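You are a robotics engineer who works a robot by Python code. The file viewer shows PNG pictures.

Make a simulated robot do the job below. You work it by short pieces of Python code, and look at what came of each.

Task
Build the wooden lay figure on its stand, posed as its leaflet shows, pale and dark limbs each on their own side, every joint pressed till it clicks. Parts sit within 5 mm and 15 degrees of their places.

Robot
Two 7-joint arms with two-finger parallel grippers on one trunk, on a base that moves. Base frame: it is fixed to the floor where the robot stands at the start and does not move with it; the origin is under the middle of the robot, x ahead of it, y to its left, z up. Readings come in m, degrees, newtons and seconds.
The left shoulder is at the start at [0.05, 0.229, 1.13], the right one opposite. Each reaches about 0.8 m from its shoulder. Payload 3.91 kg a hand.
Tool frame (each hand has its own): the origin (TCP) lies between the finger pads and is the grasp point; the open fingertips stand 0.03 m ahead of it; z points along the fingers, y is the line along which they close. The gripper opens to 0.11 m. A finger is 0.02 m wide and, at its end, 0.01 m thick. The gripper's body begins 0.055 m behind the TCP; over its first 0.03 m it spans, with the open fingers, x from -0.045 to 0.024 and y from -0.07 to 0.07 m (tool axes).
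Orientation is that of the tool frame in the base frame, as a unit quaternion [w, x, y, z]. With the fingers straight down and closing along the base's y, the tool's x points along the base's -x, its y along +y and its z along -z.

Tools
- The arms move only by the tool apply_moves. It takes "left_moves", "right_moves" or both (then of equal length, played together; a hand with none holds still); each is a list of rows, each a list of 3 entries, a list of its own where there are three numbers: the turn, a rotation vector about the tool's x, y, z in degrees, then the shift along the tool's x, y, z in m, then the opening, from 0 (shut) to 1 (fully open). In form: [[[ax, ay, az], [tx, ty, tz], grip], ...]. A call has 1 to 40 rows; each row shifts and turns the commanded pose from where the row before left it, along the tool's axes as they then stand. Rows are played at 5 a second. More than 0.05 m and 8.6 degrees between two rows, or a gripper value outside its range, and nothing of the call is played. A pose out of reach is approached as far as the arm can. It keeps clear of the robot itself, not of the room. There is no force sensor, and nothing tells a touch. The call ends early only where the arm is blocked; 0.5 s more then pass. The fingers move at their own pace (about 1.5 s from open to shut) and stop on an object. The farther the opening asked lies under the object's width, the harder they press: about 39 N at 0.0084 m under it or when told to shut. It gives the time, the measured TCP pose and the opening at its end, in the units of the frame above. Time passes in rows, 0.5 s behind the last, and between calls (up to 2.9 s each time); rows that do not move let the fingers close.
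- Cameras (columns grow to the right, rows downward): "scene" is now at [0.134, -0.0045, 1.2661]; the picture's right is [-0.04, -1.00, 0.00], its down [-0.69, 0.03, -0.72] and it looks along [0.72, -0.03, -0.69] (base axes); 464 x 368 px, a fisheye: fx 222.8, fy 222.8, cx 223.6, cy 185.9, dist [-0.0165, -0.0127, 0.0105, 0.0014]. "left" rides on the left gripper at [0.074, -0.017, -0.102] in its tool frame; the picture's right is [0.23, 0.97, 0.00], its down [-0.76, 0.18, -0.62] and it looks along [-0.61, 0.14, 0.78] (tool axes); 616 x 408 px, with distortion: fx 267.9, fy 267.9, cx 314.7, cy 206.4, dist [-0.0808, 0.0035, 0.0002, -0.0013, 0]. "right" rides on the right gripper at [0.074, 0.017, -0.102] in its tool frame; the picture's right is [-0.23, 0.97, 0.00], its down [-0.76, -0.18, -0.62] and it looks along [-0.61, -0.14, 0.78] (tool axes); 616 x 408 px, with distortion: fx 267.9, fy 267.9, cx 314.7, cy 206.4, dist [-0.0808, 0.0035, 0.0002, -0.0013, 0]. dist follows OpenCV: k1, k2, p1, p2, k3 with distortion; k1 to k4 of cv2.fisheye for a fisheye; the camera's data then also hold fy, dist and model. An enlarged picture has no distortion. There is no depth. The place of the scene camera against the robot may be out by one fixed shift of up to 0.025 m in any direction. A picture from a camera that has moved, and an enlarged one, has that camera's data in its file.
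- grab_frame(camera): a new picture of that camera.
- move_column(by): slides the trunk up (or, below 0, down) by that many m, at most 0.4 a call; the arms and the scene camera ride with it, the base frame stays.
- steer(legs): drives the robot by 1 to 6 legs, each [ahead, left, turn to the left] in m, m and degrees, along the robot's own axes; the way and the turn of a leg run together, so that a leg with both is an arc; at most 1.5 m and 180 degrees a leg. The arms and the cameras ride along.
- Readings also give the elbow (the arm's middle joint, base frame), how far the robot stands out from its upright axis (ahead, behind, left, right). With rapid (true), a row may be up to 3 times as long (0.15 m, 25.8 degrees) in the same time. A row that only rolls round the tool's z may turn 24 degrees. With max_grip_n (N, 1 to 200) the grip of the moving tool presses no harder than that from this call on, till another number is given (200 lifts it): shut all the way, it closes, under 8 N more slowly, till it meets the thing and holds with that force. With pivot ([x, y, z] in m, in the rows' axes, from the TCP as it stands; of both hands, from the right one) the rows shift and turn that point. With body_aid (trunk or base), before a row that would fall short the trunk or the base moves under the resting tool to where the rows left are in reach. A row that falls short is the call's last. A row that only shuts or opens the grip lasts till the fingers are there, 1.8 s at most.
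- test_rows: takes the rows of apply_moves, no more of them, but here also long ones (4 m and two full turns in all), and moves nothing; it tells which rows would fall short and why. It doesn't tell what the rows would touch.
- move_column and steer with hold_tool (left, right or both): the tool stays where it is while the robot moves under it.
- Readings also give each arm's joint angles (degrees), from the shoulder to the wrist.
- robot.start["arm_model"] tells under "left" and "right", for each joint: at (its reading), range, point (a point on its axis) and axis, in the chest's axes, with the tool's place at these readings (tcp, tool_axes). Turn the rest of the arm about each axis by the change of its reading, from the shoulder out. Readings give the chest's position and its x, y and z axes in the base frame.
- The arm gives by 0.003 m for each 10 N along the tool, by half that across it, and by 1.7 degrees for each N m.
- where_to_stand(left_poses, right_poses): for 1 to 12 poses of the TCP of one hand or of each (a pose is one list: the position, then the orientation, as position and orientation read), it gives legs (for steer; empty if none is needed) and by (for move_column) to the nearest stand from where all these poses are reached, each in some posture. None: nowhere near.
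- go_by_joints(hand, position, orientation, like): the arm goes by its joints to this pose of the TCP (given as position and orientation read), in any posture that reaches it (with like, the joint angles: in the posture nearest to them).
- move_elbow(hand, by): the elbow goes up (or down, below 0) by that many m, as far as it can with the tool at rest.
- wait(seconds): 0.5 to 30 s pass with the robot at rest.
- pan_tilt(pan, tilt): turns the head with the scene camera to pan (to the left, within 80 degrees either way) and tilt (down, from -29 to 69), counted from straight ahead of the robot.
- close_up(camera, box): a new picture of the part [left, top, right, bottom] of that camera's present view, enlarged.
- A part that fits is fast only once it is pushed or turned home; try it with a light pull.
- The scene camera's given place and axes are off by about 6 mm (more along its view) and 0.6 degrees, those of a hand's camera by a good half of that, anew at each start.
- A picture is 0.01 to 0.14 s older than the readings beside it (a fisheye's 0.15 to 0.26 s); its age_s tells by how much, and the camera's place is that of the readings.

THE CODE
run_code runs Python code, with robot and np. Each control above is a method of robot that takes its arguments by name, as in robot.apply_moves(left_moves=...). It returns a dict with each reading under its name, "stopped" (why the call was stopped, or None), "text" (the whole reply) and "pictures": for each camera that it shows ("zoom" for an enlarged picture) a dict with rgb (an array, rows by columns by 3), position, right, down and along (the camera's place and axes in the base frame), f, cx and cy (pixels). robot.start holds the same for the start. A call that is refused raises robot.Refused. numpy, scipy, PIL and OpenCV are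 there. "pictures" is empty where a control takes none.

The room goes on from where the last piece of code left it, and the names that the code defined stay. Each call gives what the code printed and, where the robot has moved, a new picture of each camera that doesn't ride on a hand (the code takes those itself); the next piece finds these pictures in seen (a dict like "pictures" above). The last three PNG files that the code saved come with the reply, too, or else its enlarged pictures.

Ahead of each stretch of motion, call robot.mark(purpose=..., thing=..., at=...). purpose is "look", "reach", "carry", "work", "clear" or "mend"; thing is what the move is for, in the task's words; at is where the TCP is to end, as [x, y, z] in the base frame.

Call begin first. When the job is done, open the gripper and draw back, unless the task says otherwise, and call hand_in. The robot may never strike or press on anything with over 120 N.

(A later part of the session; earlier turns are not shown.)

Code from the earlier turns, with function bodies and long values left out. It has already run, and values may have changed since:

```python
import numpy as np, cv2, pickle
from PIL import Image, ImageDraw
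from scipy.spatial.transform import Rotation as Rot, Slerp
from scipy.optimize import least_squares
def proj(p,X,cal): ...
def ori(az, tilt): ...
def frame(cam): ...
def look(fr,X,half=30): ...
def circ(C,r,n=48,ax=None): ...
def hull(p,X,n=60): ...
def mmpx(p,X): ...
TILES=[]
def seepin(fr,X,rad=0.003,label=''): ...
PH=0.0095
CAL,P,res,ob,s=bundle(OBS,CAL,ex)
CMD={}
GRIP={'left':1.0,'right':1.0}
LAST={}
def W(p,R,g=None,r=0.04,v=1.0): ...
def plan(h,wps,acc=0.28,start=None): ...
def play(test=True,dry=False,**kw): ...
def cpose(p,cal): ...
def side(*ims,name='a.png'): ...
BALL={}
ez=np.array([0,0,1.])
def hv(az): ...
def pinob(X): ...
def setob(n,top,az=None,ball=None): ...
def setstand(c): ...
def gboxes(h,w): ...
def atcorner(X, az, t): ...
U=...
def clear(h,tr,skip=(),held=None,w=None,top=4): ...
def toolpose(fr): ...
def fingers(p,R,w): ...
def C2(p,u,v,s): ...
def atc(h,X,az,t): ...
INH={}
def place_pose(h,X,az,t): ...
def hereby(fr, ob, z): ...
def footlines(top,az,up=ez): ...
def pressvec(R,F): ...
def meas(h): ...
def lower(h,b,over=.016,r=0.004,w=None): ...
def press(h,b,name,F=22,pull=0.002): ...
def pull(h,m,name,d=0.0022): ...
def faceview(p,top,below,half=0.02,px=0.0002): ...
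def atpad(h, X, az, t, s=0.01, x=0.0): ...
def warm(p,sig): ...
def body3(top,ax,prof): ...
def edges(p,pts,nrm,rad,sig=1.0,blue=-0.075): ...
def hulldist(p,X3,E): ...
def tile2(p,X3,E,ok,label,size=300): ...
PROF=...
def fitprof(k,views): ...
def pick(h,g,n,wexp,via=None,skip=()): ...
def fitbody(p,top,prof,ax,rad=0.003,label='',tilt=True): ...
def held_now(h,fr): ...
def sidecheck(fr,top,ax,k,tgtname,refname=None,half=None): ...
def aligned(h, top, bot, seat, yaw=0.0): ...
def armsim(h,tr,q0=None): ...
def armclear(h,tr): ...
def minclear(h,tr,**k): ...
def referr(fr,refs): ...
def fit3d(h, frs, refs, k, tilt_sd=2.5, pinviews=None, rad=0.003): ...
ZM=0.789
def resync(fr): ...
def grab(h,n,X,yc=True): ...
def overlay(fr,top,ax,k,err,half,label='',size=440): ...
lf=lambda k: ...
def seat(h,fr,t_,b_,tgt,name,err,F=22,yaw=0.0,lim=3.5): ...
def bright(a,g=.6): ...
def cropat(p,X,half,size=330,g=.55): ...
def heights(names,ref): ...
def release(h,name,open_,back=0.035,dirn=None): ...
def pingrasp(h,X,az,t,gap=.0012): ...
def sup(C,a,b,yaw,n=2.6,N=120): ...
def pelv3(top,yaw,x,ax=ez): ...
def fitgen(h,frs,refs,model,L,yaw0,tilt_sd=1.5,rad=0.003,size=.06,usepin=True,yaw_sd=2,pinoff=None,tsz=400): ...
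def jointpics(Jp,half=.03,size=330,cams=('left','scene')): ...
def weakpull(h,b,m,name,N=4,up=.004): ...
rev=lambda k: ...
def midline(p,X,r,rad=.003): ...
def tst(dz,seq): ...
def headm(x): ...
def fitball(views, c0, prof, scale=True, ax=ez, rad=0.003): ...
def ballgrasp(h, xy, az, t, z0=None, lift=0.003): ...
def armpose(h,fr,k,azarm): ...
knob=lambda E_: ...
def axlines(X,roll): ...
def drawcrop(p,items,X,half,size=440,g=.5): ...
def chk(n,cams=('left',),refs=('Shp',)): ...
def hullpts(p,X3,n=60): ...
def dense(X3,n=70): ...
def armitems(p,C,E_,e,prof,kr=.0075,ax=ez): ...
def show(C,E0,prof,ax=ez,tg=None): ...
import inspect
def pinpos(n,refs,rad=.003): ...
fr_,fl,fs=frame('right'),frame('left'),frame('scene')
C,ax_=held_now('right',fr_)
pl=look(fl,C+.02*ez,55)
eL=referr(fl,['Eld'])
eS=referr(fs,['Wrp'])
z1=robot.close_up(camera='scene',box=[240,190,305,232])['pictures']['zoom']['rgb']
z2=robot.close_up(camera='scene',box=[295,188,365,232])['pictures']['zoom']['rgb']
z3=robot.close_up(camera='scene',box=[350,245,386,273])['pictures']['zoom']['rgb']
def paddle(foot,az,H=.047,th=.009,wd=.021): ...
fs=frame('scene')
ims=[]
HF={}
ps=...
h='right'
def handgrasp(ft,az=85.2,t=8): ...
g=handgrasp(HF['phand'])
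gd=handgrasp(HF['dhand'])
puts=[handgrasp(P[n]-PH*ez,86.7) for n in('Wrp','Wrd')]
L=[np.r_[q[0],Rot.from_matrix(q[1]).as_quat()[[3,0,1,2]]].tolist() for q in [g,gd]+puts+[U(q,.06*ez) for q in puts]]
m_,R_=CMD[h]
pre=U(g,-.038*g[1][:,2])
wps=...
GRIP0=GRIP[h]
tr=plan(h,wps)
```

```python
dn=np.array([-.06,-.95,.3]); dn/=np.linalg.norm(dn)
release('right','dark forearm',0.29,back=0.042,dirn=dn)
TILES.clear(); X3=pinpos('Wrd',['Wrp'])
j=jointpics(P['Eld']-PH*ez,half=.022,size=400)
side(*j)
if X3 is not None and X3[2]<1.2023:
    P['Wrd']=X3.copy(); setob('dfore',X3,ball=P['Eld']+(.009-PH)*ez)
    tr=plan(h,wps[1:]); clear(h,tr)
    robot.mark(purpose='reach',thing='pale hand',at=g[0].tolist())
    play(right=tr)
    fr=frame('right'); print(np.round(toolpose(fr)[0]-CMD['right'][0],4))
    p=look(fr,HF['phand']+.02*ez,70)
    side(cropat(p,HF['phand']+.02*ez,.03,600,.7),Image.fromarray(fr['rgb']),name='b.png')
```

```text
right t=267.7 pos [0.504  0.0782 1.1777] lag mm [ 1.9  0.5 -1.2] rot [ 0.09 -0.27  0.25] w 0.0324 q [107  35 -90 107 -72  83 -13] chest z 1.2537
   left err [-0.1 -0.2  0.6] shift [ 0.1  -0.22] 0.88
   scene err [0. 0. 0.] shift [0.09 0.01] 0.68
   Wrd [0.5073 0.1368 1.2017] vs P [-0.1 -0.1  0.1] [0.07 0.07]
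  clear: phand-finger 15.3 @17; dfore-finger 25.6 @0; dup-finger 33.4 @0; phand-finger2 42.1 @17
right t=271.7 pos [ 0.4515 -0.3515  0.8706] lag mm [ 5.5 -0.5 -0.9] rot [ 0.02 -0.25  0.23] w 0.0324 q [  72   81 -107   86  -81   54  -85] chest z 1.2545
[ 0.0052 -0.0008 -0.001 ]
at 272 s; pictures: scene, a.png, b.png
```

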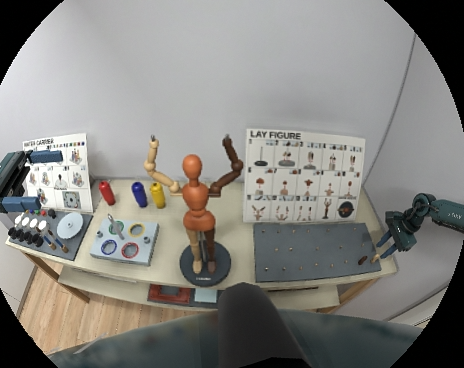

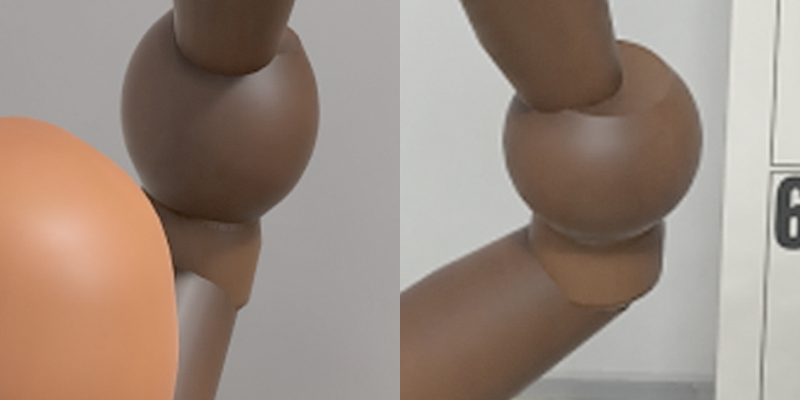

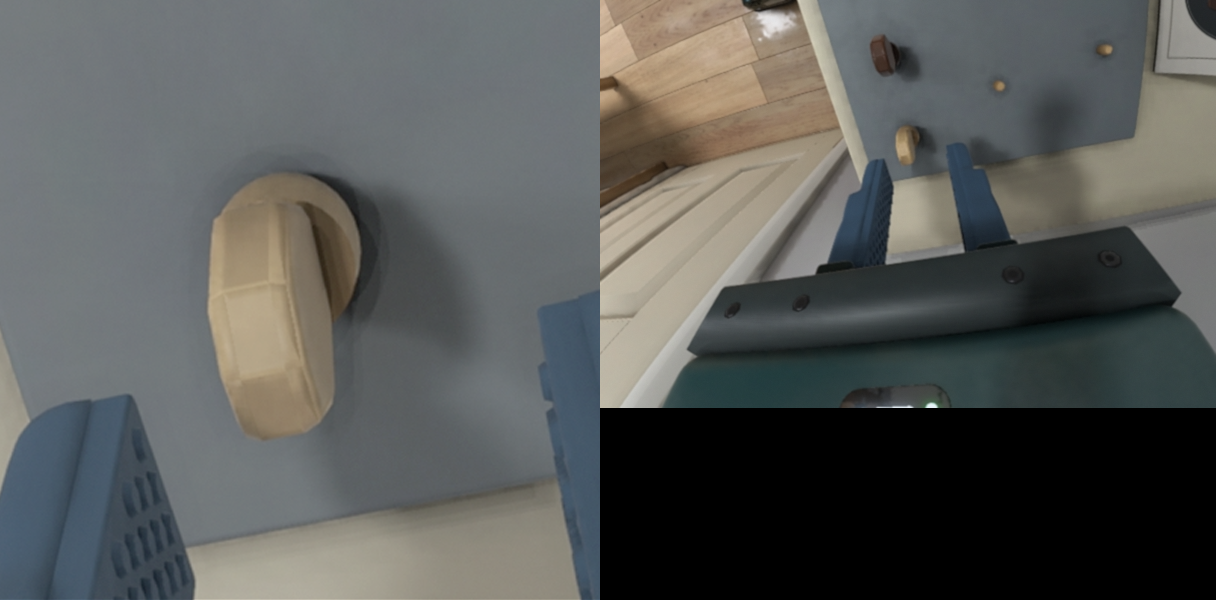

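```python
def paddle(foot,az,s,ax=ez):
    H,th,wd,z1,z2,w0,w3,z3=s; u=hv(az); u=u-ax*(u@ax); n=np.cross(u,ax); o=[(.012,w0),(z1,wd/2),(z2,wd/2),(z3,w3),(H,0.0)]
    c=.0007
    return np.array([foot+z*ax+sg*max(w-cc,0)*u+k*(th/2-c+cc)*n for z,w in o for sg in(1,-1) for k in(1,-1) for cc in (0,c)])
def barrel(foot,r,ax=ez): return np.vstack([circ(foot+z*ax,r*k,40,ax) for z,k in [(0,.72),(.002,.87),(.0045,.97),(.007,1),(.0095,.98),(.012,.92)]])
def inside(p,M,uv,mar=2):
    hp=proj(p,M,CAL); cnt=cv2.convexHull(hp.astype(np.float32))
    return np.array([cv2.pointPolygonTest(cnt,(float(a),float(b)),True)>-mar for a,b in uv])
import cv2
S0=np.array([.044,.0085,.0185,.021,.036,.0065,.005,.0425])
fs=frame('scene')
VV=[(n,look(f_,HF[n]+.022*ez,hf)) for n in HF for f_,hf in((fr,45),(fs,16))]
def ovl(p,ft,az,s,r,e=0*ez,ax=ez,size=340,half=.026): return drawcrop(p,[(dense(hullpts(p,barrel(ft+e,r,ax))),'lime'),(dense(hullpts(p,paddle(ft+e,az,s,ax))),'red')],ft+.02*ez,half,size,.6)
side(*[ovl(p,HF[n],85.2,S0,.0088) for n,p in VV])
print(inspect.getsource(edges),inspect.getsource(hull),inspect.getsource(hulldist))
```

```text
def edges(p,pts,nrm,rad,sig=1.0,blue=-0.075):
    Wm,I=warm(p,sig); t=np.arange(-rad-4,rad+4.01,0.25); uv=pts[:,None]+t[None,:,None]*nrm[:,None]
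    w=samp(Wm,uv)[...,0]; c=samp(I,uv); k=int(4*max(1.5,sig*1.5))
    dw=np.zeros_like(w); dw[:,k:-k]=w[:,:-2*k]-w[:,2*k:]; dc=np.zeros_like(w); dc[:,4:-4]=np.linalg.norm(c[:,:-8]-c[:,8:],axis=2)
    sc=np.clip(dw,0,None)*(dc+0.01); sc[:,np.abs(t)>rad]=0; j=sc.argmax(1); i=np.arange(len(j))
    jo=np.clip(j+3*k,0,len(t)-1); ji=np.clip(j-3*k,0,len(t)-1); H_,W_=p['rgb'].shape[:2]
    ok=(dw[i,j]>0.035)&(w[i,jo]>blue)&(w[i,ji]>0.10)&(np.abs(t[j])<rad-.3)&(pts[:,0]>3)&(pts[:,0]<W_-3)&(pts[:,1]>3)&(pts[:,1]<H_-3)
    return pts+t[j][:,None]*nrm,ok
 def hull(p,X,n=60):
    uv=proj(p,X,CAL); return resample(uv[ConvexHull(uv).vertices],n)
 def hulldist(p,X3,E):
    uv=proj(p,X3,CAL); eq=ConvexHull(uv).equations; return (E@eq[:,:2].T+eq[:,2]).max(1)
at 272 s; pictures: a.png
```

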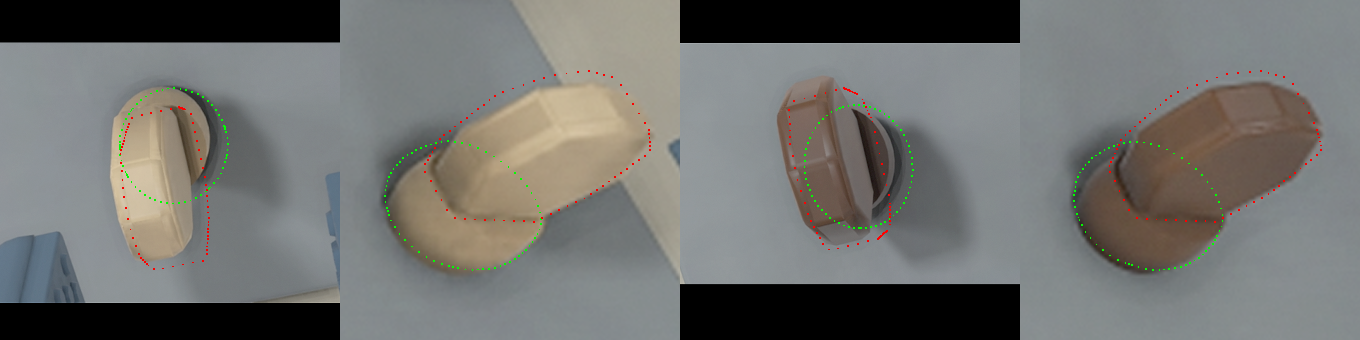

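```python
def fithands(VV,F0,s0,r0,az0,free_shape=True,rads=(.003,.0018,.001,.0007)):
    names=list(F0); nn=len(names)
    # per hand: dx,dy,az,tx,ty ; per view offset (3); shape
    def unpack(x):
        hs={n:(F0[n]+[x[5*i],x[5*i+1],0],az0+x[5*i+2],(ez+[x[5*i+3],x[5*i+4],0])/np.linalg.norm(ez+[x[5*i+3],x[5*i+4],0])) for i,n in enumerate(names)}
        k=5*nn; return hs,s0+x[k:k+8],r0+x[k+8],x[k+9:k+12]
    def models(x,n,p):
        hs,s,r,eo=unpack(x); ft,az,ax=hs[n]; e=eo if p['cam']=='scene' else 0*ez
        return barrel(ft+e,r,ax),paddle(ft+e,az,s,ax)
    x=np.zeros(5*nn+12)
    for rr in rads:
        D=[]
        for n,p in VV:
            Ms=models(x,n,p); s_=mmpx(p,F0[n])
            for k in (0,1):
                pts,nrm=hull(p,Ms[k],70); E,ok=edges(p,pts,nrm,rr/s_,max(1,.00012/s_)); ok&=~inside(p,Ms[1-k],pts,rr/s_*.7)
                D.append((n,p,k,E[ok],s_))
        def f(x):
            R_=[]
            for n,p,k,E,s_ in D:
                if len(E)>1: d=hulldist(p,models(x,n,p)[k],E)*s_/.0002; R_.append(np.sign(d)*np.sqrt(np.log1p(d*d))*.6)
            k=5*nn
            for i in range(nn): R_.append([x[5*i+2]/5,x[5*i+3]/.015,x[5*i+4]/.015])
            R_+= [x[k:k+9]/(.002 if free_shape else .00005),x[k+9:]/.0015]
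            return np.concatenate(R_)
        x=least_squares(f,x,x_scale=[1e-3,1e-3,1,1e-2,1e-2]*nn+[1e-3]*12).x
    return unpack(x)
F0={n:HF[n]+[-.002,.0005,0] for n in HF}
hs,S1,r1,eo=fithands(VV,F0,S0*[1,.9,1,1,1,1,1,1],.0085,85.2)
print(hs,S1,r1,eo)
side(*[ovl(p,hs[n][0],hs[n][1],S1,r1,eo if p['cam']=='scene' else 0*ez,hs[n][2]) for n,p in VV])
```

```text
{'phand': (array([ 0.4452, -0.3415,  0.789 ]), np.float64(85.92692838123783), array([-0.0013,  0.0004,  1.    ])), 'dhand': (array([ 0.45  , -0.2898,  0.789 ]), np.float64(86.15626774725386), array([-0.0064,  0.0061,  1.    ]))} [0.0448 0.0073 0.0184 0.0234 0.0327 0.0056 0.0069 0.0422] 0.007880858733296801 [ 0.0002 -0.     -0.    ]
at 272 s; pictures: a.png
```

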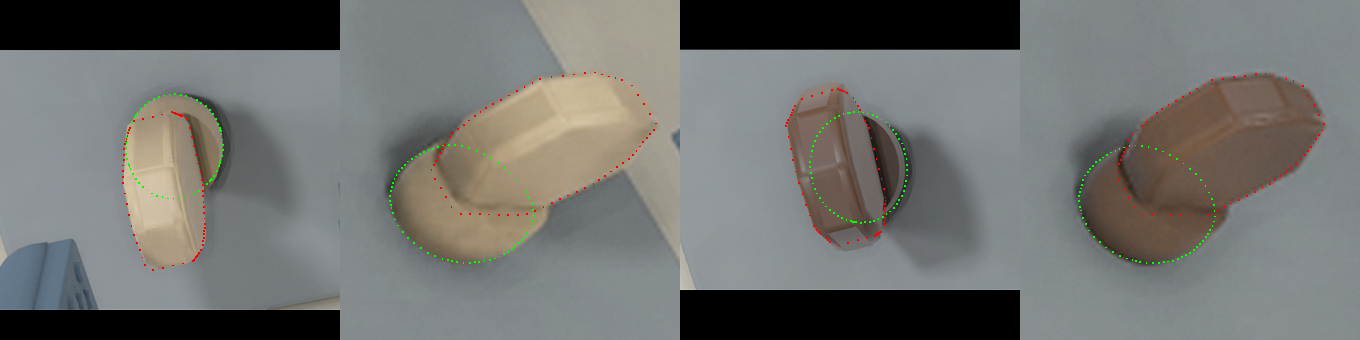

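```python
def barrel(foot,r,ax=ez): return np.vstack([circ(foot+z*ax,r*k,40,ax) for z,k in [(0,.72),(.002,.87),(.0045,.97),(.0075,1),(.011,.97),(.0145,.87)]])
hs,S1,r1,eo=fithands(VV,{n:hs[n][0] for n in hs},S1,r1,85.6,rads=(.001,.0007)); print(hs,S1,r1,eo)
for n in hs: HF[n]=hs[n][0]; setob(n,HF[n]+.045*ez,ball=HF[n]+.008*ez)
resync(fr)
def handgrasp(ft,az=85.6,t=8): return atpad(h,ft+.031*ez,az,t,s=.010)
g=handgrasp(HF['phand'])
robot.mark(purpose='reach',thing='pale hand',at=g[0].tolist())
pick('right',g,'phand',.0073,via=U(g,-.02*g[1][:,2]))
grab('right','phand',HF['phand'])
fr=frame('right'); fs=frame('scene'); print(held_now('right',fr))
side(cropat(look(fr,HF['phand']+.02*ez,70),HF['phand']+.02*ez,.028,450,.7),cropat(look(fs,HF['phand']+.02*ez,16),HF['phand']+.02*ez,.035,450,.7))
```

```text
{'phand': (array([ 0.4452, -0.3415,  0.789 ]), np.float64(85.61658675737527), array([-0.0015,  0.0021,  1.    ])), 'dhand': (array([ 0.4499, -0.2897,  0.789 ]), np.float64(86.23343059709774), array([-0.0053,  0.0056,  1.    ]))} [0.0448 0.0072 0.0192 0.0253 0.031  0.0056 0.0069 0.0422] 0.007903392100063921 [ 0.0003 -0.0001 -0.0001]
 resync right [ 5.2 -0.8 -0.9]
  clear: mat-finger 19.7 @3; dhand-finger 34.0 @3; dhand-finger2 40.6 @3; mat-finger2 49.4 @3
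right t=273.6 pos [ 0.4444 -0.3432  0.8372] lag mm [-0.5  0.8 -0.6] rot [ 0.02 -0.25 -0.17] w 0.0069 q [  68   78 -108   85  -81   48  -85] chest z 1.2545
 in hand [-4.2  0.1 48.1]
(array([ 0.4447, -0.3396,  0.7883]), array([-0.0026, -0.0018,  1.    ]))
at 274 s; pictures: scene, a.png
```

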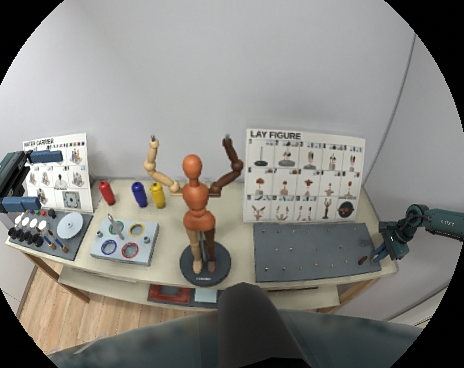

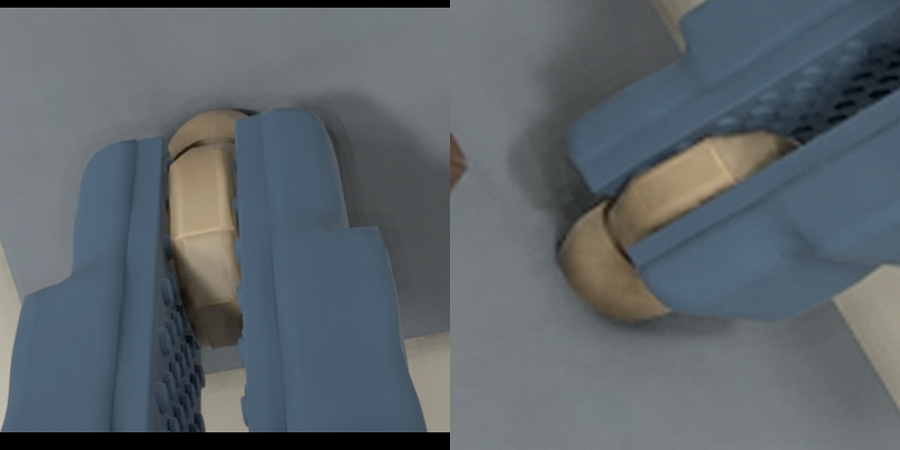

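```python
p0,R0=CMD[h]
tg=place_pose(h,P['Wrp']+(.0205-PH)*ez,86.7,8); Rt=tg[1]; print(tg[0])
tr=plan(h,[W(p0+[0,0,.04],R0,r=.02,v=.55),W([.475,-.13,1.16],ori(86,8),r=.15),W([.497,.06,1.283],Rt,r=.08),W(tg[0]+[-.002,-.045,.02],Rt,r=.03),W(tg[0]+[0,-.004,.008],Rt,r=.008,v=.5),W(*tg,v=.4)])
clear(h,tr,held=INH[h]['held'],w=.007,top=6); armclear(h,tr)
play(right=tr+plan(h,[W(*U(tg,-.027*ez))],start=tg),dry=True)
robot.mark(purpose='carry',thing='pale hand',at=(tg[0]-.0205*ez).tolist())
play(right=tr+[tr[-1]])
def handlook(pin,refsL,refsS):
    global fr_,fl,fs,eL,eS,pl,ps,Ft,ax_
    fr_,fl,fs=frame('right'),frame('left'),frame('scene'); TILES.clear()
    print(np.round(toolpose(fr_)[0],4),np.round(CMD['right'][0],4),LAST['right_position'])
    for f_,ns in((fl,refsL),(fs,refsS)):
        for n in ns: r_=seepin(f_,P[n],.003,n); print('  ',f_['cam'],n,r_ and (round(float(r_[2]),2),np.round(referr(f_,[n])*1000,1)))
    eL=referr(fl,refsL); eS=referr(fs,refsS)
    Ft,ax_=held_now('right',fr_); print('sole',Ft,(Ft-P[pin])*1000,ax_)
    pl=look(fl,Ft,36); ps=look(fs,Ft+.01*ez,26)
def handshow(Ft,pin,ax=ez):
    side(*[drawcrop(p,[(dense(hullpts(p,barrel(Ft+e,r1,ax))),'lime'),(dense(hullpts(p,paddle(Ft+e,86.7,S1,ax))),'red'),(P[pin]+e,'red')],Ft+dz*ez,hf,450,.7) for p,e,dz,hf in((pl,eL,0,.02),(ps,eS,0,.02),(ps,eS,.018,.034))])
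handlook('Wrp',['Wrp'],['Wrp','Wrd']); handshow(Ft,'Wrp')
```

```text
[0.5141 0.25   1.2608]
  clear: pfore-held 9.5 @22; mat-finger 26.0 @0; dhand-held 30.5 @2; pfore-finger 31.2 @22; dhand-finger 31.3 @0; dfore-held 34.1 @17
  arm clear: dhand 161 mm @0 end q [113  -1 -84  72 -68  95 -10] elbow [ 0.4245 -0.0549  1.3778]
26 rows: every row is in reach
right t=278.6 pos [0.5129 0.2516 1.2606] lag mm [-1.2  1.6 -0.2] rot [-0.31 -0.31 -0.21] w 0.0069 q [113  -2 -84  72 -68  94 -10] chest z 1.2561
[0.5123 0.252  1.2611] [0.5141 0.25   1.2608] [0.5129, 0.2516, 1.2606]
   left Wrp (0.56, array([-0.2, -0.2,  0.6]))
   scene Wrp (0.72, array([ 0.1, -0.3,  0.1]))
   scene Wrd (0.64, array([-0. , -0.3,  0. ]))
sole [0.5127 0.2543 1.2128] [-1.6867  1.776  11.2239] [-0.0026  0.0037  1.    ]
at 279 s; pictures: scene, a.png
```

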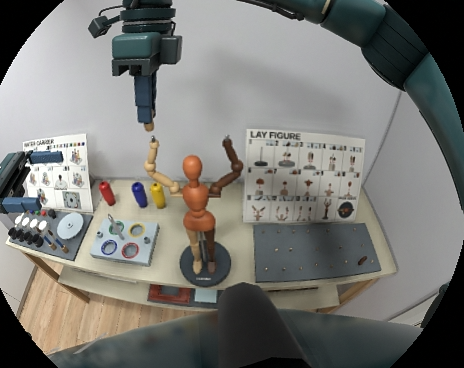

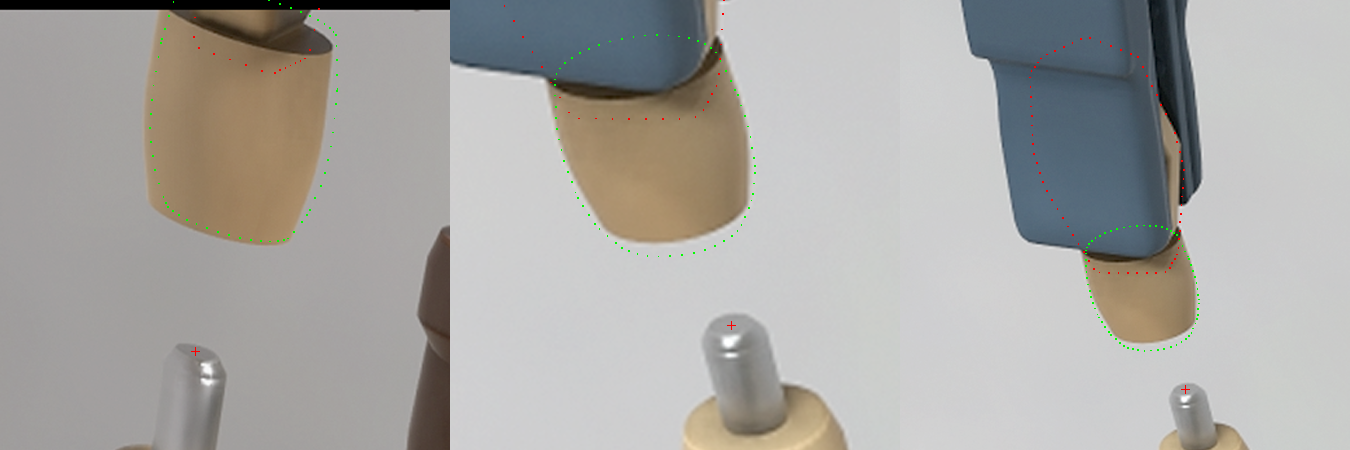

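```python
b_=Ft+np.array([.00045,.00045,.0006]); t_=b_+.045*ez
b,m=seat('right',fr_,t_,b_,P['Wrp'],'pale hand',np.zeros(3),F=17)
j1=jointpics(P['Wrp']-PH*ez,half=.02,size=340); side(*j1)
```

```text
resync [-1.8  2.   0. ]
 lean 0.0 deg shift [  1.2  -2.2 -21.3]
  clear: pfore-finger 10.7 @4; pfore-finger2 40.5 @4; head-finger 64.9 @4
right t=279.9 pos [0.514  0.2508 1.2406] lag mm [0.4 1.  0.6] rot [-0.01 -0.09  0.09] w 0.0069 q [111   0 -85  74 -70  92  -9] chest z 1.2561
 lowered, off seat mm [0.4 1.  1.3]
right t=280.8 pos [0.5139 0.2498 1.2391] lag mm [ 0.3 -0.3  4.6] rot [ 0.24 -0.17 -0.  ] w 0.0069 q [111   0 -85  74 -70  92  -9] chest z 1.2559
 pressed, off seat mm [ 0.3  0.7 -0.1] force ~17 N
at 281 s; pictures: scene, a.png
```

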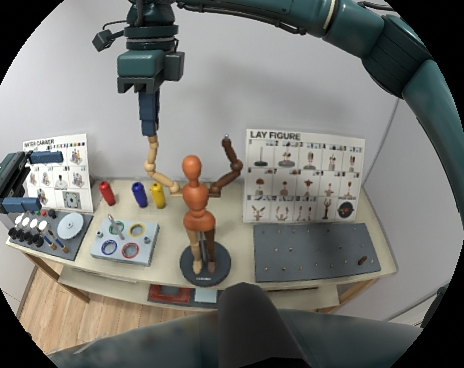

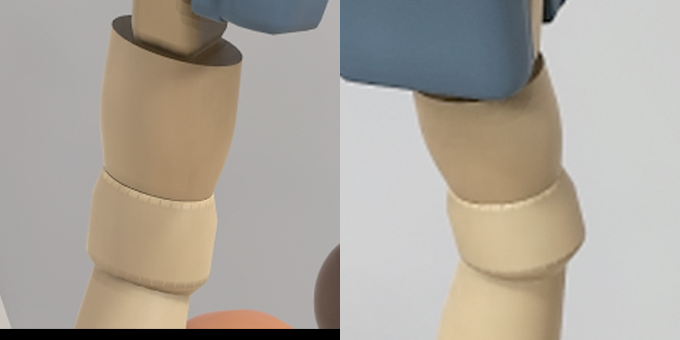

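```python
weakpull('right',b,m,'pale hand',N=3,up=.0025)
j2=jointpics(P['Wrp']-PH*ez,half=.02,size=340); side(*j1,*j2)
```

```text
right t=281.7 pos [0.5132 0.2483 1.2382] lag mm [-0.4 -1.5 -1.2] rot [ 0.08 -0.    0.01] w 0.0074 q [111   0 -85  75 -70  92  -9] chest z 1.2571
right t=282.5 pos [0.5153 0.249  1.2388] lag mm [ 1.7 -0.8 -3.1] rot [-0.16  0.25  0.03] w 0.0075 q [111   0 -85  74 -70  93  -9] chest z 1.2571
at 282 s; pictures: scene, a.png
```

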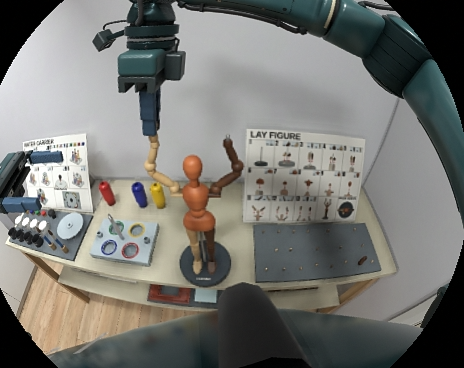

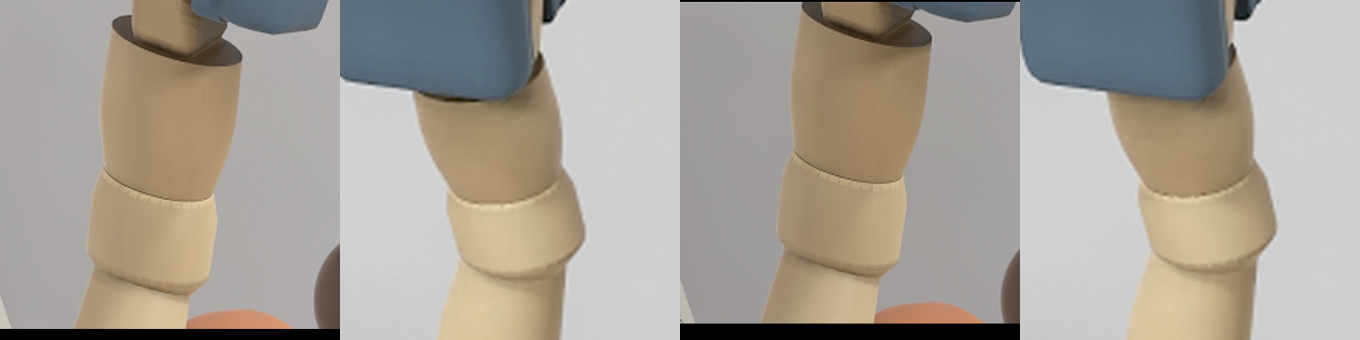

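```python
dn=np.array([-.03,-.55,.83]); dn/=np.linalg.norm(dn)
release('right','pale hand',0.26,back=0.045,dirn=dn); INH.pop('right',None)
setob('phand',P['Wrp']+(.045-PH)*ez,ball=P['Wrp']+(.008-PH)*ez)
j3=jointpics(P['Wrp']-PH*ez,half=.02,size=340)+jointpics(P['Wrp']+.005*ez,half=.06,size=340); side(*j3)
g=handgrasp(HF['dhand'],86); pre=U(g,-.038*g[1][:,2])
tr=plan(h,[W([.497,.07,1.28],ori(86.5,8),r=.08),W([.468,-.17,1.13],ori(86,8),r=.15),W(g[0]-.10*g[1][:,2]+[-.002,.008,0],g[1],r=.04),W(*U(pre,np.array([-.003,0,0])),v=.5)])
clear(h,tr,top=6); armclear(h,tr); play(right=tr,dry=True)
```

```text
right t=284.4 pos [0.5129 0.2241 1.2786] lag mm [ 0.7 -0.8 -0.8] rot [ 0.16 -0.09  0.  ] w 0.0292 q [114   3 -82  75 -67  97 -10] chest z 1.2572
  clear: dhand-finger 16.2 @20; phand-finger 25.4 @0; dhand-finger2 44.7 @20; dfore-finger 50.9 @3; phand-finger2 51.9 @0; pfore-finger 56.7 @0
  arm clear: dhand 180 mm @20 end q [  71   81 -105   97  -89   54  -73] elbow [ 0.2019 -0.3843  1.2308]
21 rows: every row is in reach
at 284 s; pictures: scene, a.png
```

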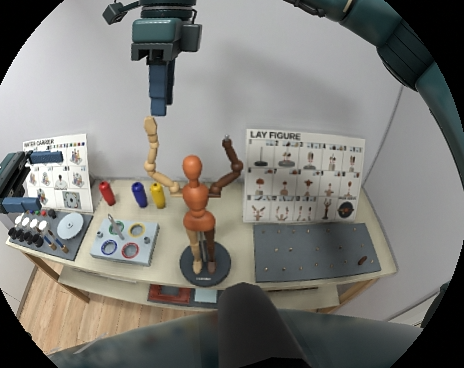

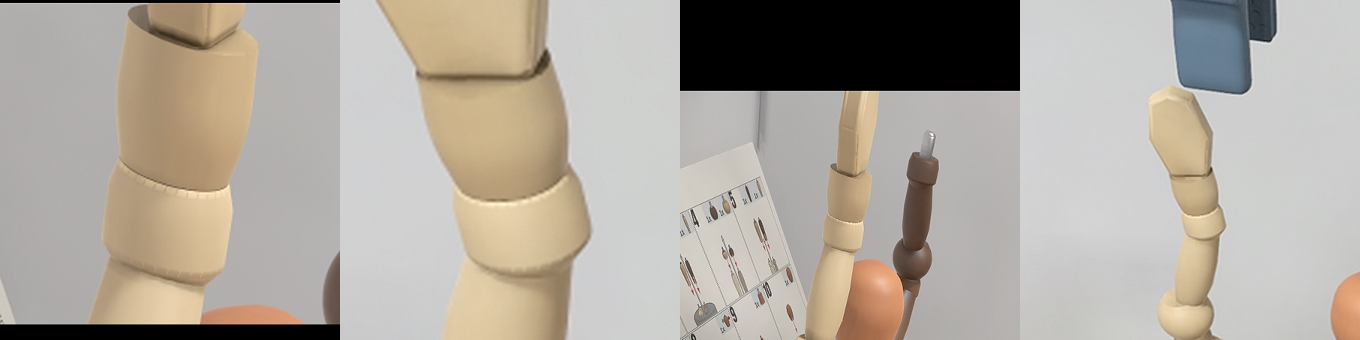

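```python
robot.mark(purpose='reach',thing='dark hand',at=g[0].tolist())
play(right=tr,test=False)
fr=frame('right'); print(np.round(toolpose(fr)[0]-CMD['right'][0],4))
VV=[('dhand',look(fr,HF['dhand']+.022*ez,45))]
hs2,_,_,_=fithands(VV,{'dhand':HF['dhand']},S1,r1,86,free_shape=False,rads=(.0025,.0015,.001,.0007)); print(hs2)
side(ovl(VV[0][1],hs2['dhand'][0],hs2['dhand'][1],S1,r1,0*ez,hs2['dhand'][2],size=450),Image.fromarray(fr['rgb']))
```

```text
right t=289.2 pos [ 0.4501 -0.2977  0.8728] lag mm [ 3.8 -0.2 -2.7] rot [0.12 0.07 0.59] w 0.0292 q [  69   80 -103   96  -89   54  -74] chest z 1.2581
[ 0.0027  0.     -0.0033]
{'dhand': (array([ 0.4489, -0.2888,  0.789 ]), np.float64(86.28929007701196), array([0.0039, 0.0134, 0.9999]))}
at 289 s; pictures: scene, a.png
```

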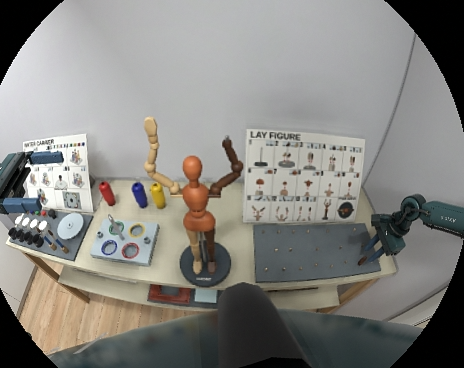

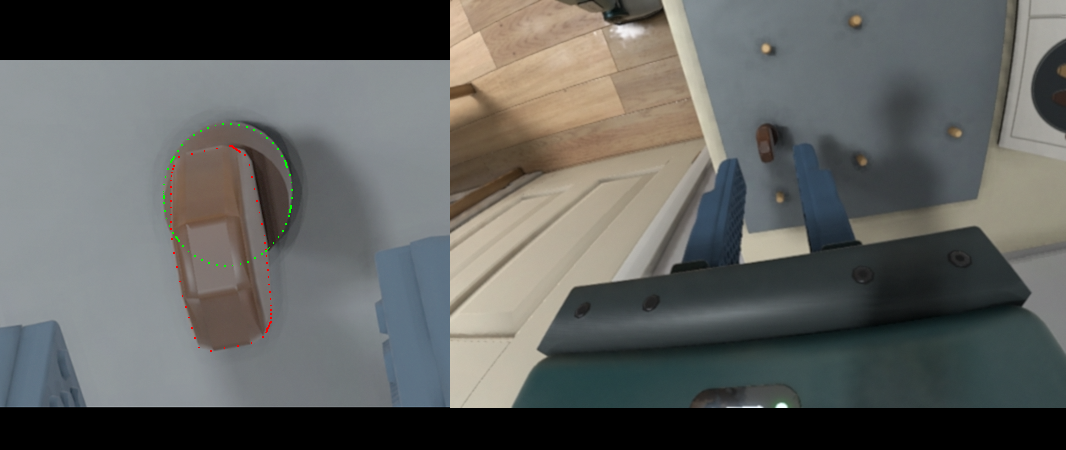

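```python
resync(fr); Fd=hs2['dhand'][0]+[.0001,.0002,0]; setob('dhand',Fd+.045*ez,ball=Fd+.008*ez)
g=handgrasp(Fd,86.1)
robot.mark(purpose='reach',thing='dark hand',at=g[0].tolist())
pick('right',g,'dhand',.0073,via=U(g,-.02*g[1][:,2]))
grab('right','dhand',Fd)
p0,R0=CMD[h]
tg=place_pose(h,P['Wrd']+(.0195-PH)*ez,86.7,8); Rt=tg[1]; print(tg[0])
tr=plan(h,[W(p0+[0,0,.04],R0,r=.02,v=.55),W([.478,-.13,1.13],ori(86.3,8),r=.15),W(tg[0]+[-.004,-.055,.02],Rt,r=.04),W(tg[0]+[0,-.004,.008],Rt,r=.008,v=.5),W(*tg,v=.4)])
clear(h,tr+[U(tg,-.025*ez)],w=.007,top=4); clear(h,tr,held=INH[h]['held'],w=.007,top=4); armclear(h,tr)
robot.mark(purpose='carry',thing='dark hand',at=(tg[0]-.0195*ez).tolist())
play(right=tr+[tr[-1]])
handlook('Wrd',['Wrd'],['Wrd']); handshow(Ft,'Wrd')
```

```text
resync right [ 2.7  0.  -3. ]
  clear: mat-finger 19.7 @3; mat-finger2 49.4 @3; mat-slide 92.4 @3; mat-body 97.0 @3
right t=291.0 pos [ 0.4481 -0.2919  0.8363] lag mm [-0.6 -0.8 -1.5] rot [-0.06 -0.37 -0.11] w 0.0069 q [  65   77 -104   92  -90   48  -72] chest z 1.2581
 in hand [-4.3  0.1 48.3]
[0.5071 0.1343 1.2601]
Traceback (most recent call last):
  File "code153", line 10, in <module>
    clear(h,tr+[U(tg,-.025*ez)],w=.007,top=4); clear(h,tr,held=INH[h]['held'],w=.007,top=4); armclear(h,tr)
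    ~~~~~^^^^^^^^^^^^^^^^^^^^^^^^^^^^^^^^^^^^
  File "code29", line 4, in clear
    for i,(p,R,g) in enumerate(tr):
          ^^^^^^^
ValueError: not enough values to unpack (expected 3, got 2)
at 291 s; pictures: scene
```

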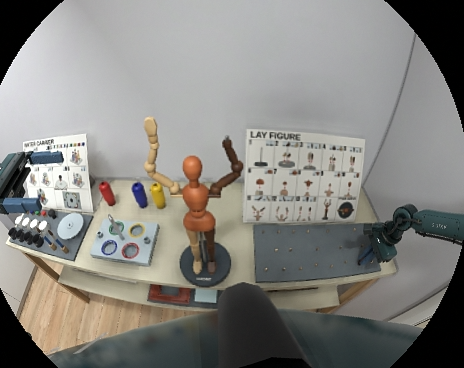

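```python
clear(h,tr+[(*U(tg,-.025*ez),0.0)],w=.007,top=4); clear(h,tr,held=INH[h]['held'],w=.007,top=4); armclear(h,tr)
robot.mark(purpose='carry',thing='dark hand',at=(tg[0]-.0195*ez).tolist())
play(right=tr+[tr[-1]])
handlook('Wrd',['Wrd'],['Wrd']); handshow(Ft,'Wrd')
```

```text
clear: dfore-finger 6.1 @20; mat-finger 25.8 @0; dfore-finger2 35.6 @20; mat-finger2 55.6 @0
  clear: dfore-held 8.5 @19; mat-finger 25.8 @0; dfore-finger 30.3 @19; mat-finger2 55.6 @0
  arm clear: dfore 192 mm @19 end q [110  20 -80  92 -69  98 -10] elbow [ 0.4202 -0.1668  1.361 ]
right t=295.5 pos [0.508  0.1327 1.2611] lag mm [ 0.9 -1.6  1. ] rot [-0.06 -0.23 -0.29] w 0.0069 q [112  20 -82  91 -67  96 -11] chest z 1.2546
[0.5075 0.1331 1.2621] [0.5071 0.1343 1.2601] [0.508, 0.1327, 1.2611]
   left Wrd (0.62, array([-0.3, -0.1,  0.4]))
   scene Wrd (0.68, array([ 0. ,  0.1, -0. ]))
sole [0.5078 0.1357 1.2137] [ 0.44   -1.1188 11.9997] [-0.0004 -0.001   1.    ]
at 296 s; pictures: scene, a.png
```

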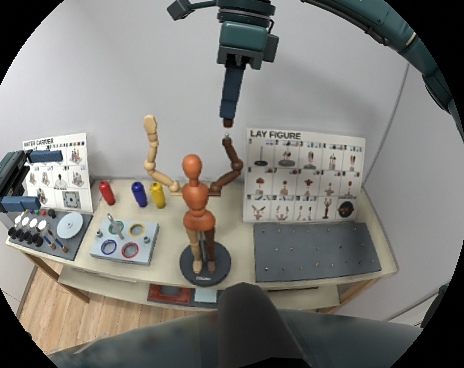

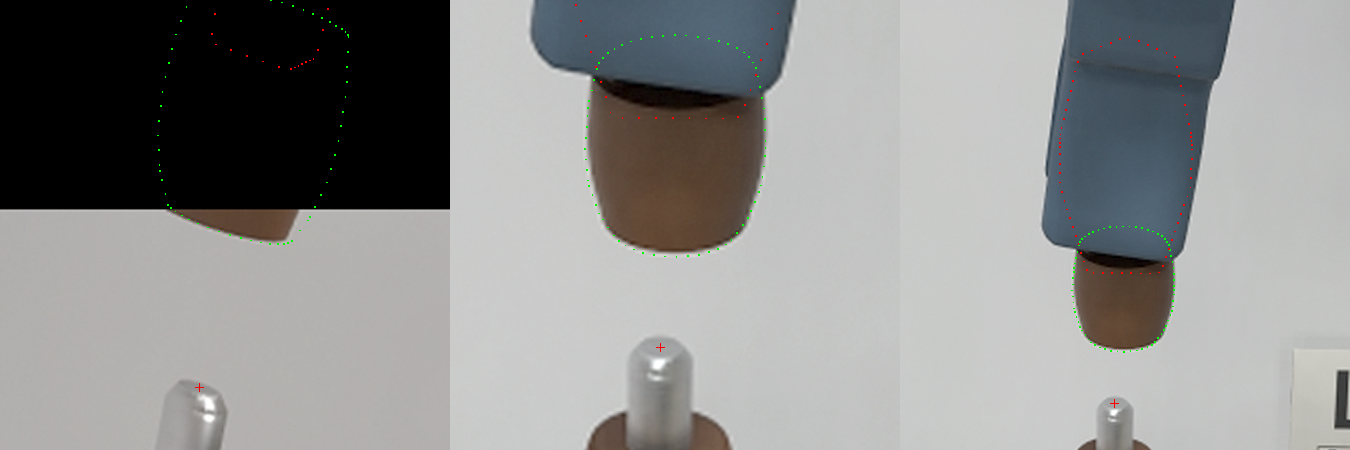

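```python
b_=Ft+np.array([.0009,.0,.0003]); t_=b_+.045*ez
b,m=seat('right',fr_,t_,b_,P['Wrd'],'dark hand',np.zeros(3),F=17)
j1=jointpics(P['Wrd']-PH*ez,half=.02,size=340); side(*j1)
```

```text
resync [ 0.4 -1.2  1.5]
 lean 0.0 deg shift [ -1.3   1.1 -21.8]
  clear: dfore-finger 10.8 @4; dfore-finger2 40.6 @4; head-finger 65.6 @4
right t=296.8 pos [0.5071 0.1344 1.2402] lag mm [ 1.   0.1 -0.1] rot [-0.12 -0.21  0.1 ] w 0.0069 q [110  21 -84  94 -68  94 -10] chest z 1.2546
 lowered, off seat mm [0.8 0.1 0.7]
right t=297.6 pos [0.5051 0.1354 1.239 ] lag mm [-1.1  0.8  4.2] rot [-0.2  -0.28  0.01] w 0.0069 q [110  20 -84  94 -68  94 -10] chest z 1.2541
 pressed, off seat mm [-0.8  0.3 -0.2] force ~16 N
at 298 s; pictures: scene, a.png
```

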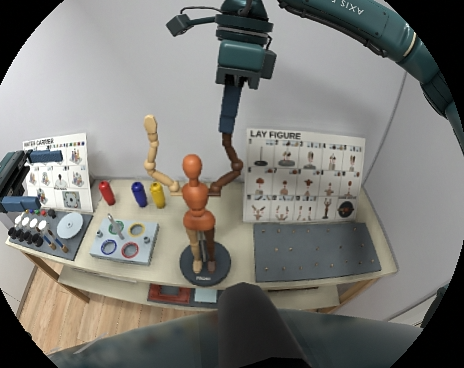

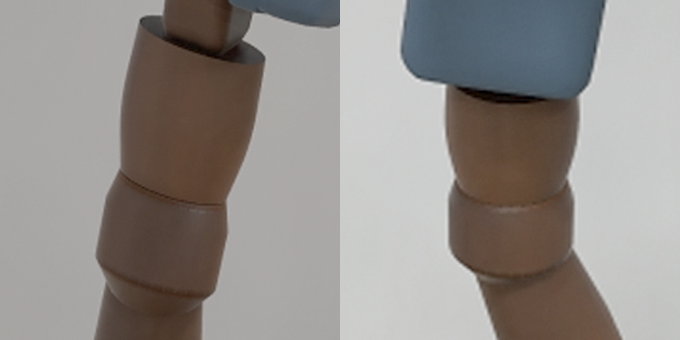

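```python
weakpull('right',b,m,'dark hand',N=3,up=.0025)
j2=jointpics(P['Wrd']-PH*ez,half=.02,size=340); side(*j1,*j2)
```

```text
right t=298.5 pos [0.5051 0.1359 1.2389] lag mm [-1.   1.6 -0.7] rot [-0.2  -0.28  0.01] w 0.0078 q [110  21 -84  94 -68  94 -10] chest z 1.2537
right t=299.3 pos [0.5064 0.134  1.2401] lag mm [ 0.3 -0.3 -2. ] rot [-0.19 -0.13  0.1 ] w 0.0083 q [111  20 -84  94 -68  94 -10] chest z 1.2537
at 299 s; pictures: scene, a.png
```

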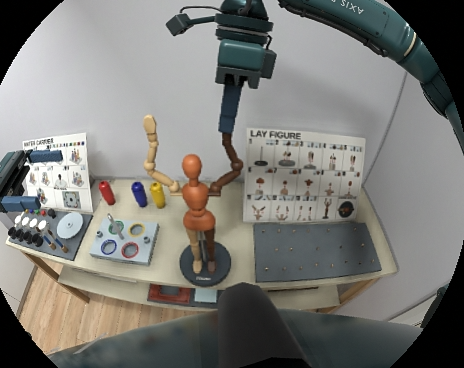

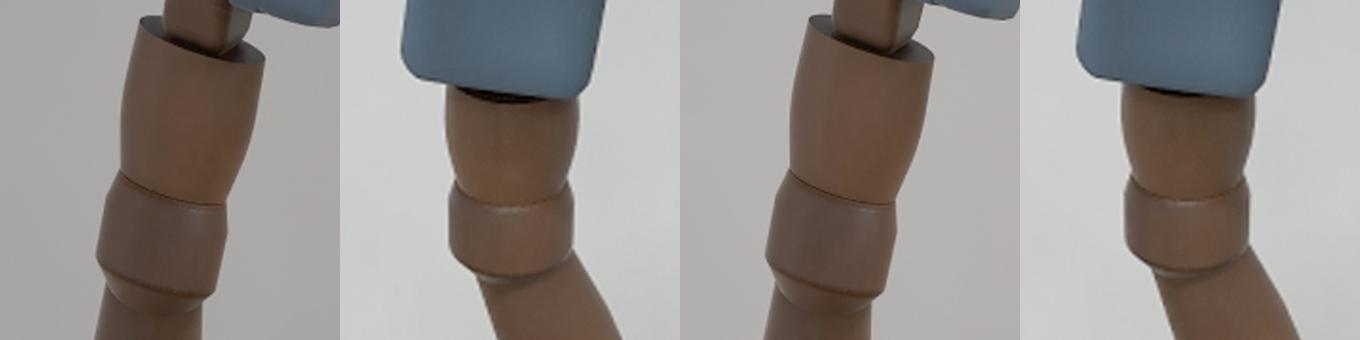

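```python
h='right'; m_,R_=CMD[h]; INH.pop('right',None)
setob('dhand',P['Wrd']+(.045-PH)*ez,ball=P['Wrd']+(.008-PH)*ez)
end=(np.array([.46,-.06,1.25]),ori(80,20))
tr=[(m_,R_,.3)]*3; GRIP[h]=.3
tr+=plan(h,[W(m_+[-.002,-.04,.025],R_,r=.03,v=.55),W(*end,g=1.0,v=.8)])
clear(h,tr,top=5); armclear(h,tr); play(right=tr,dry=True)
```

```text
clear: dhand-finger 6.0 @0; dhand-finger2 12.9 @0; dfore-finger 18.8 @0; dfore-finger2 44.9 @0; dhand-slide 52.6 @0
  arm clear: dhand 142 mm @0 end q [108  63 -76 116 -61  94 -20] elbow [ 0.2892 -0.3473  1.3058]
12 rows: every row is in reach
at 299 s; pictures: scene
```

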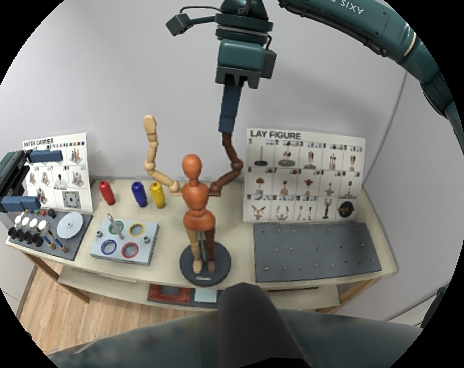

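```python
robot.mark(purpose='clear',thing='dark hand',at=end[0].tolist())
play(right=tr+[tr[-1]],test=False,max_grip_n=200)
fs,fl,fr=frame('scene'),frame('left'),frame('right')
z=robot.close_up(camera='scene',box=[115,105,285,295])['pictures']['zoom']['rgb']
Image.fromarray(z).resize((z.shape[1]*2,z.shape[0]*2),Image.LANCZOS).save('a.png')
side(Image.fromarray(fl['rgb']),Image.fromarray(fr['rgb']),name='b.png')
ims=[]
for n in ('Wrp','Wrd','Elp','Eld','Shp','Shd'):
    X=P[n]-PH*ez; p=look(fs,X,16); ims.append(cropat(p,X,.02,225,.65))
ims2=[]
for n,f_ in (('Wrp',fl),('Wrd',fl),('Elp',fl),('Eld',fr),('Shp',fl),('Shd',fr)):
    X=P[n]-PH*ez
    try: p=look(f_,X,30); ims2.append(cropat(p,X,.02,225,.65))
    except Exception as e: print(n,e); ims2.append(np.zeros((225,225,3),np.uint8))
Image.fromarray(np.vstack([np.hstack([np.asarray(i) for i in ims]),np.hstack([np.asarray(i) for i in ims2])])).save('c.png')
```

```text
right t=302.7 pos [ 0.4611 -0.0595  1.2499] lag mm [ 1.1  0.5 -0.1] rot [-0.17 -0.32  0.22] w 0.1102 q [108  63 -76 116 -61  94 -20] chest z 1.2544
at 303 s; pictures: scene, a.png, b.png, c.png
```

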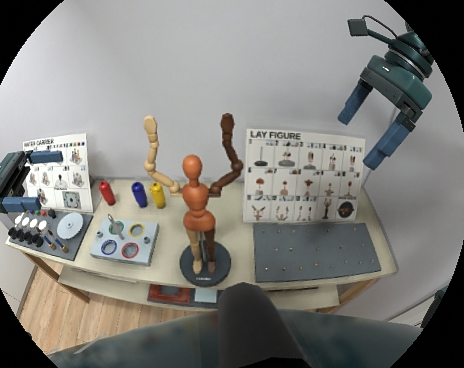

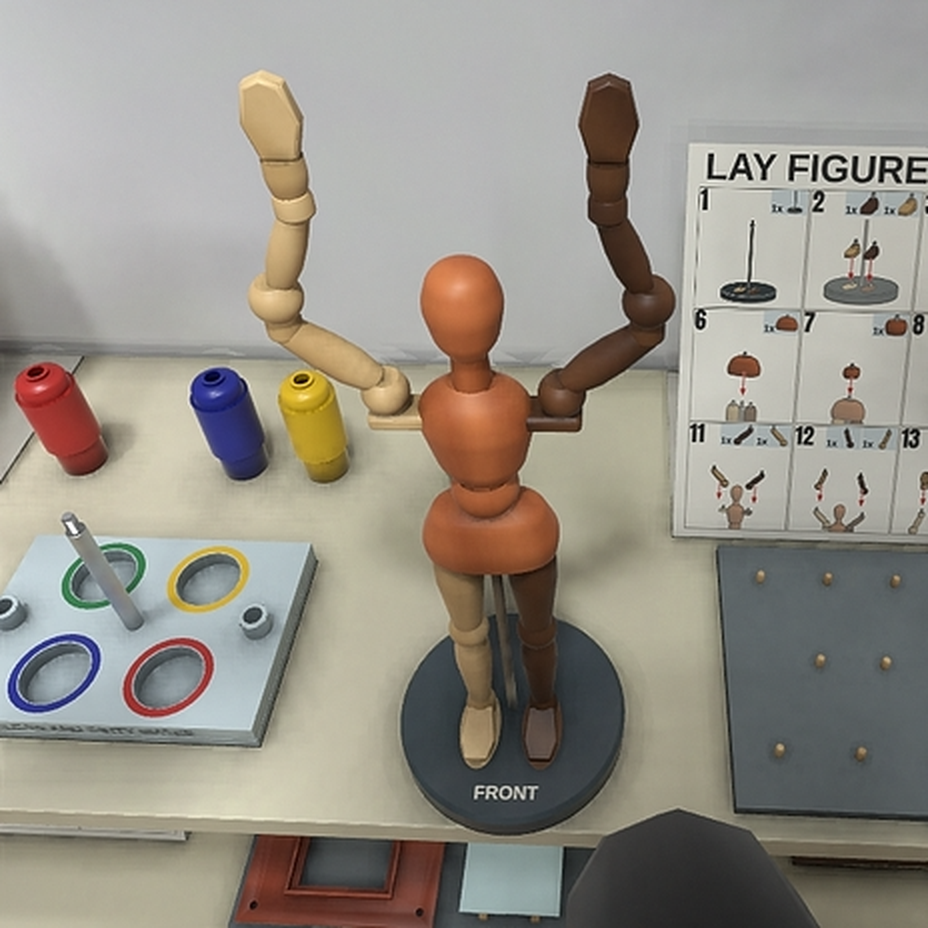

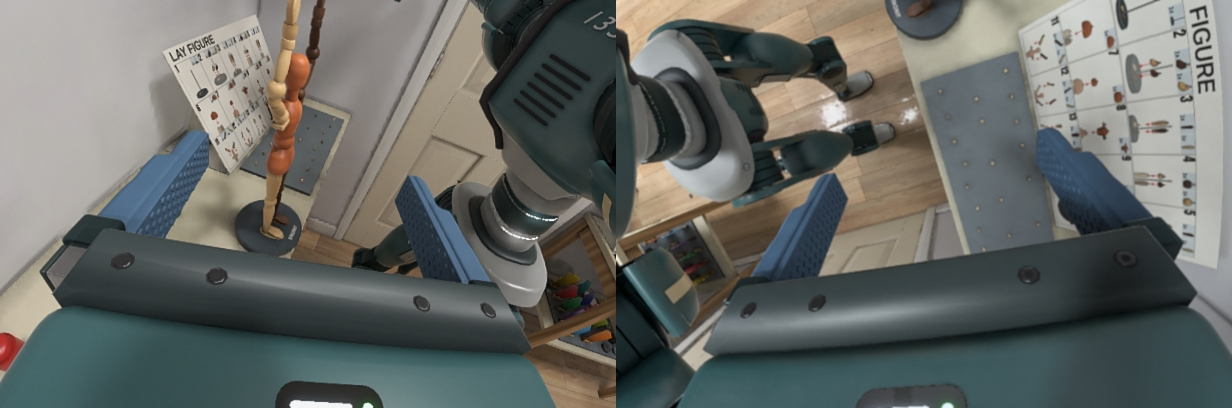

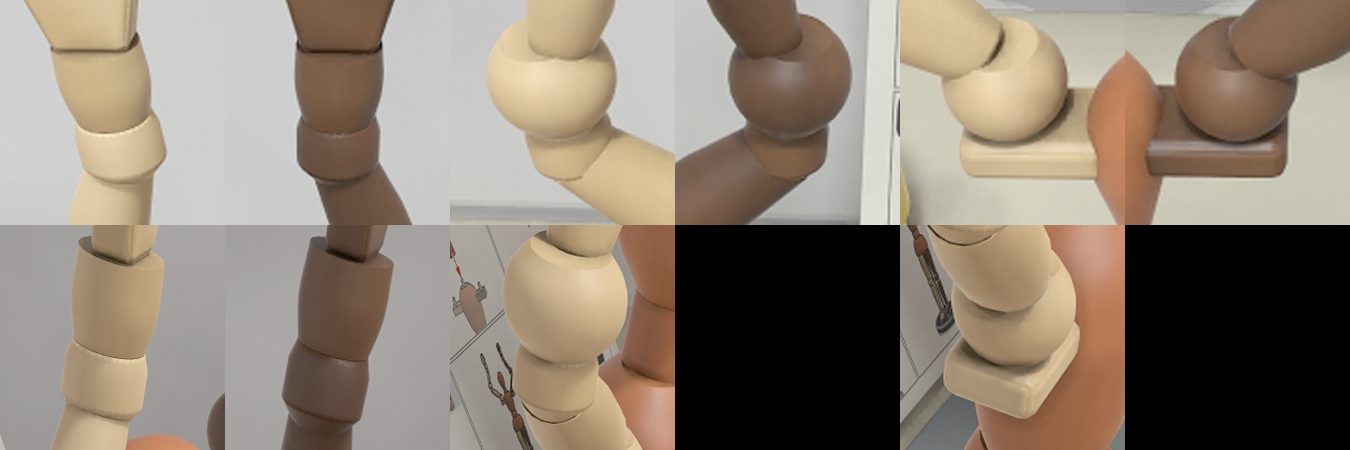

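```python
ax0=np.array([.511,.194])
rows=[]
for f_,hf in ((fs,16),(fl,30)):
    ims=[]
    for z_ in (.81,.89,.975,1.035,1.11):
        X=np.r_[ax0,z_]; o,_=cpose(f_,CAL); p=look(f_,X,max(hf,.055/np.linalg.norm(X-o)*f_['f'])); ims.append(np.asarray(cropat(p,X,.04,290,.7)))
    rows.append(np.hstack(ims))
Image.fromarray(np.vstack(rows)).save('a.png')
print(LAST['left_position'],LAST['left_grip_width'],LAST['right_position'],LAST['right_grip_width'])
```

```text
[0.4434, 0.4614, 1.1878] 0.1099 [0.4611, -0.0595, 1.2499] 0.1102
at 303 s; pictures: a.png
```

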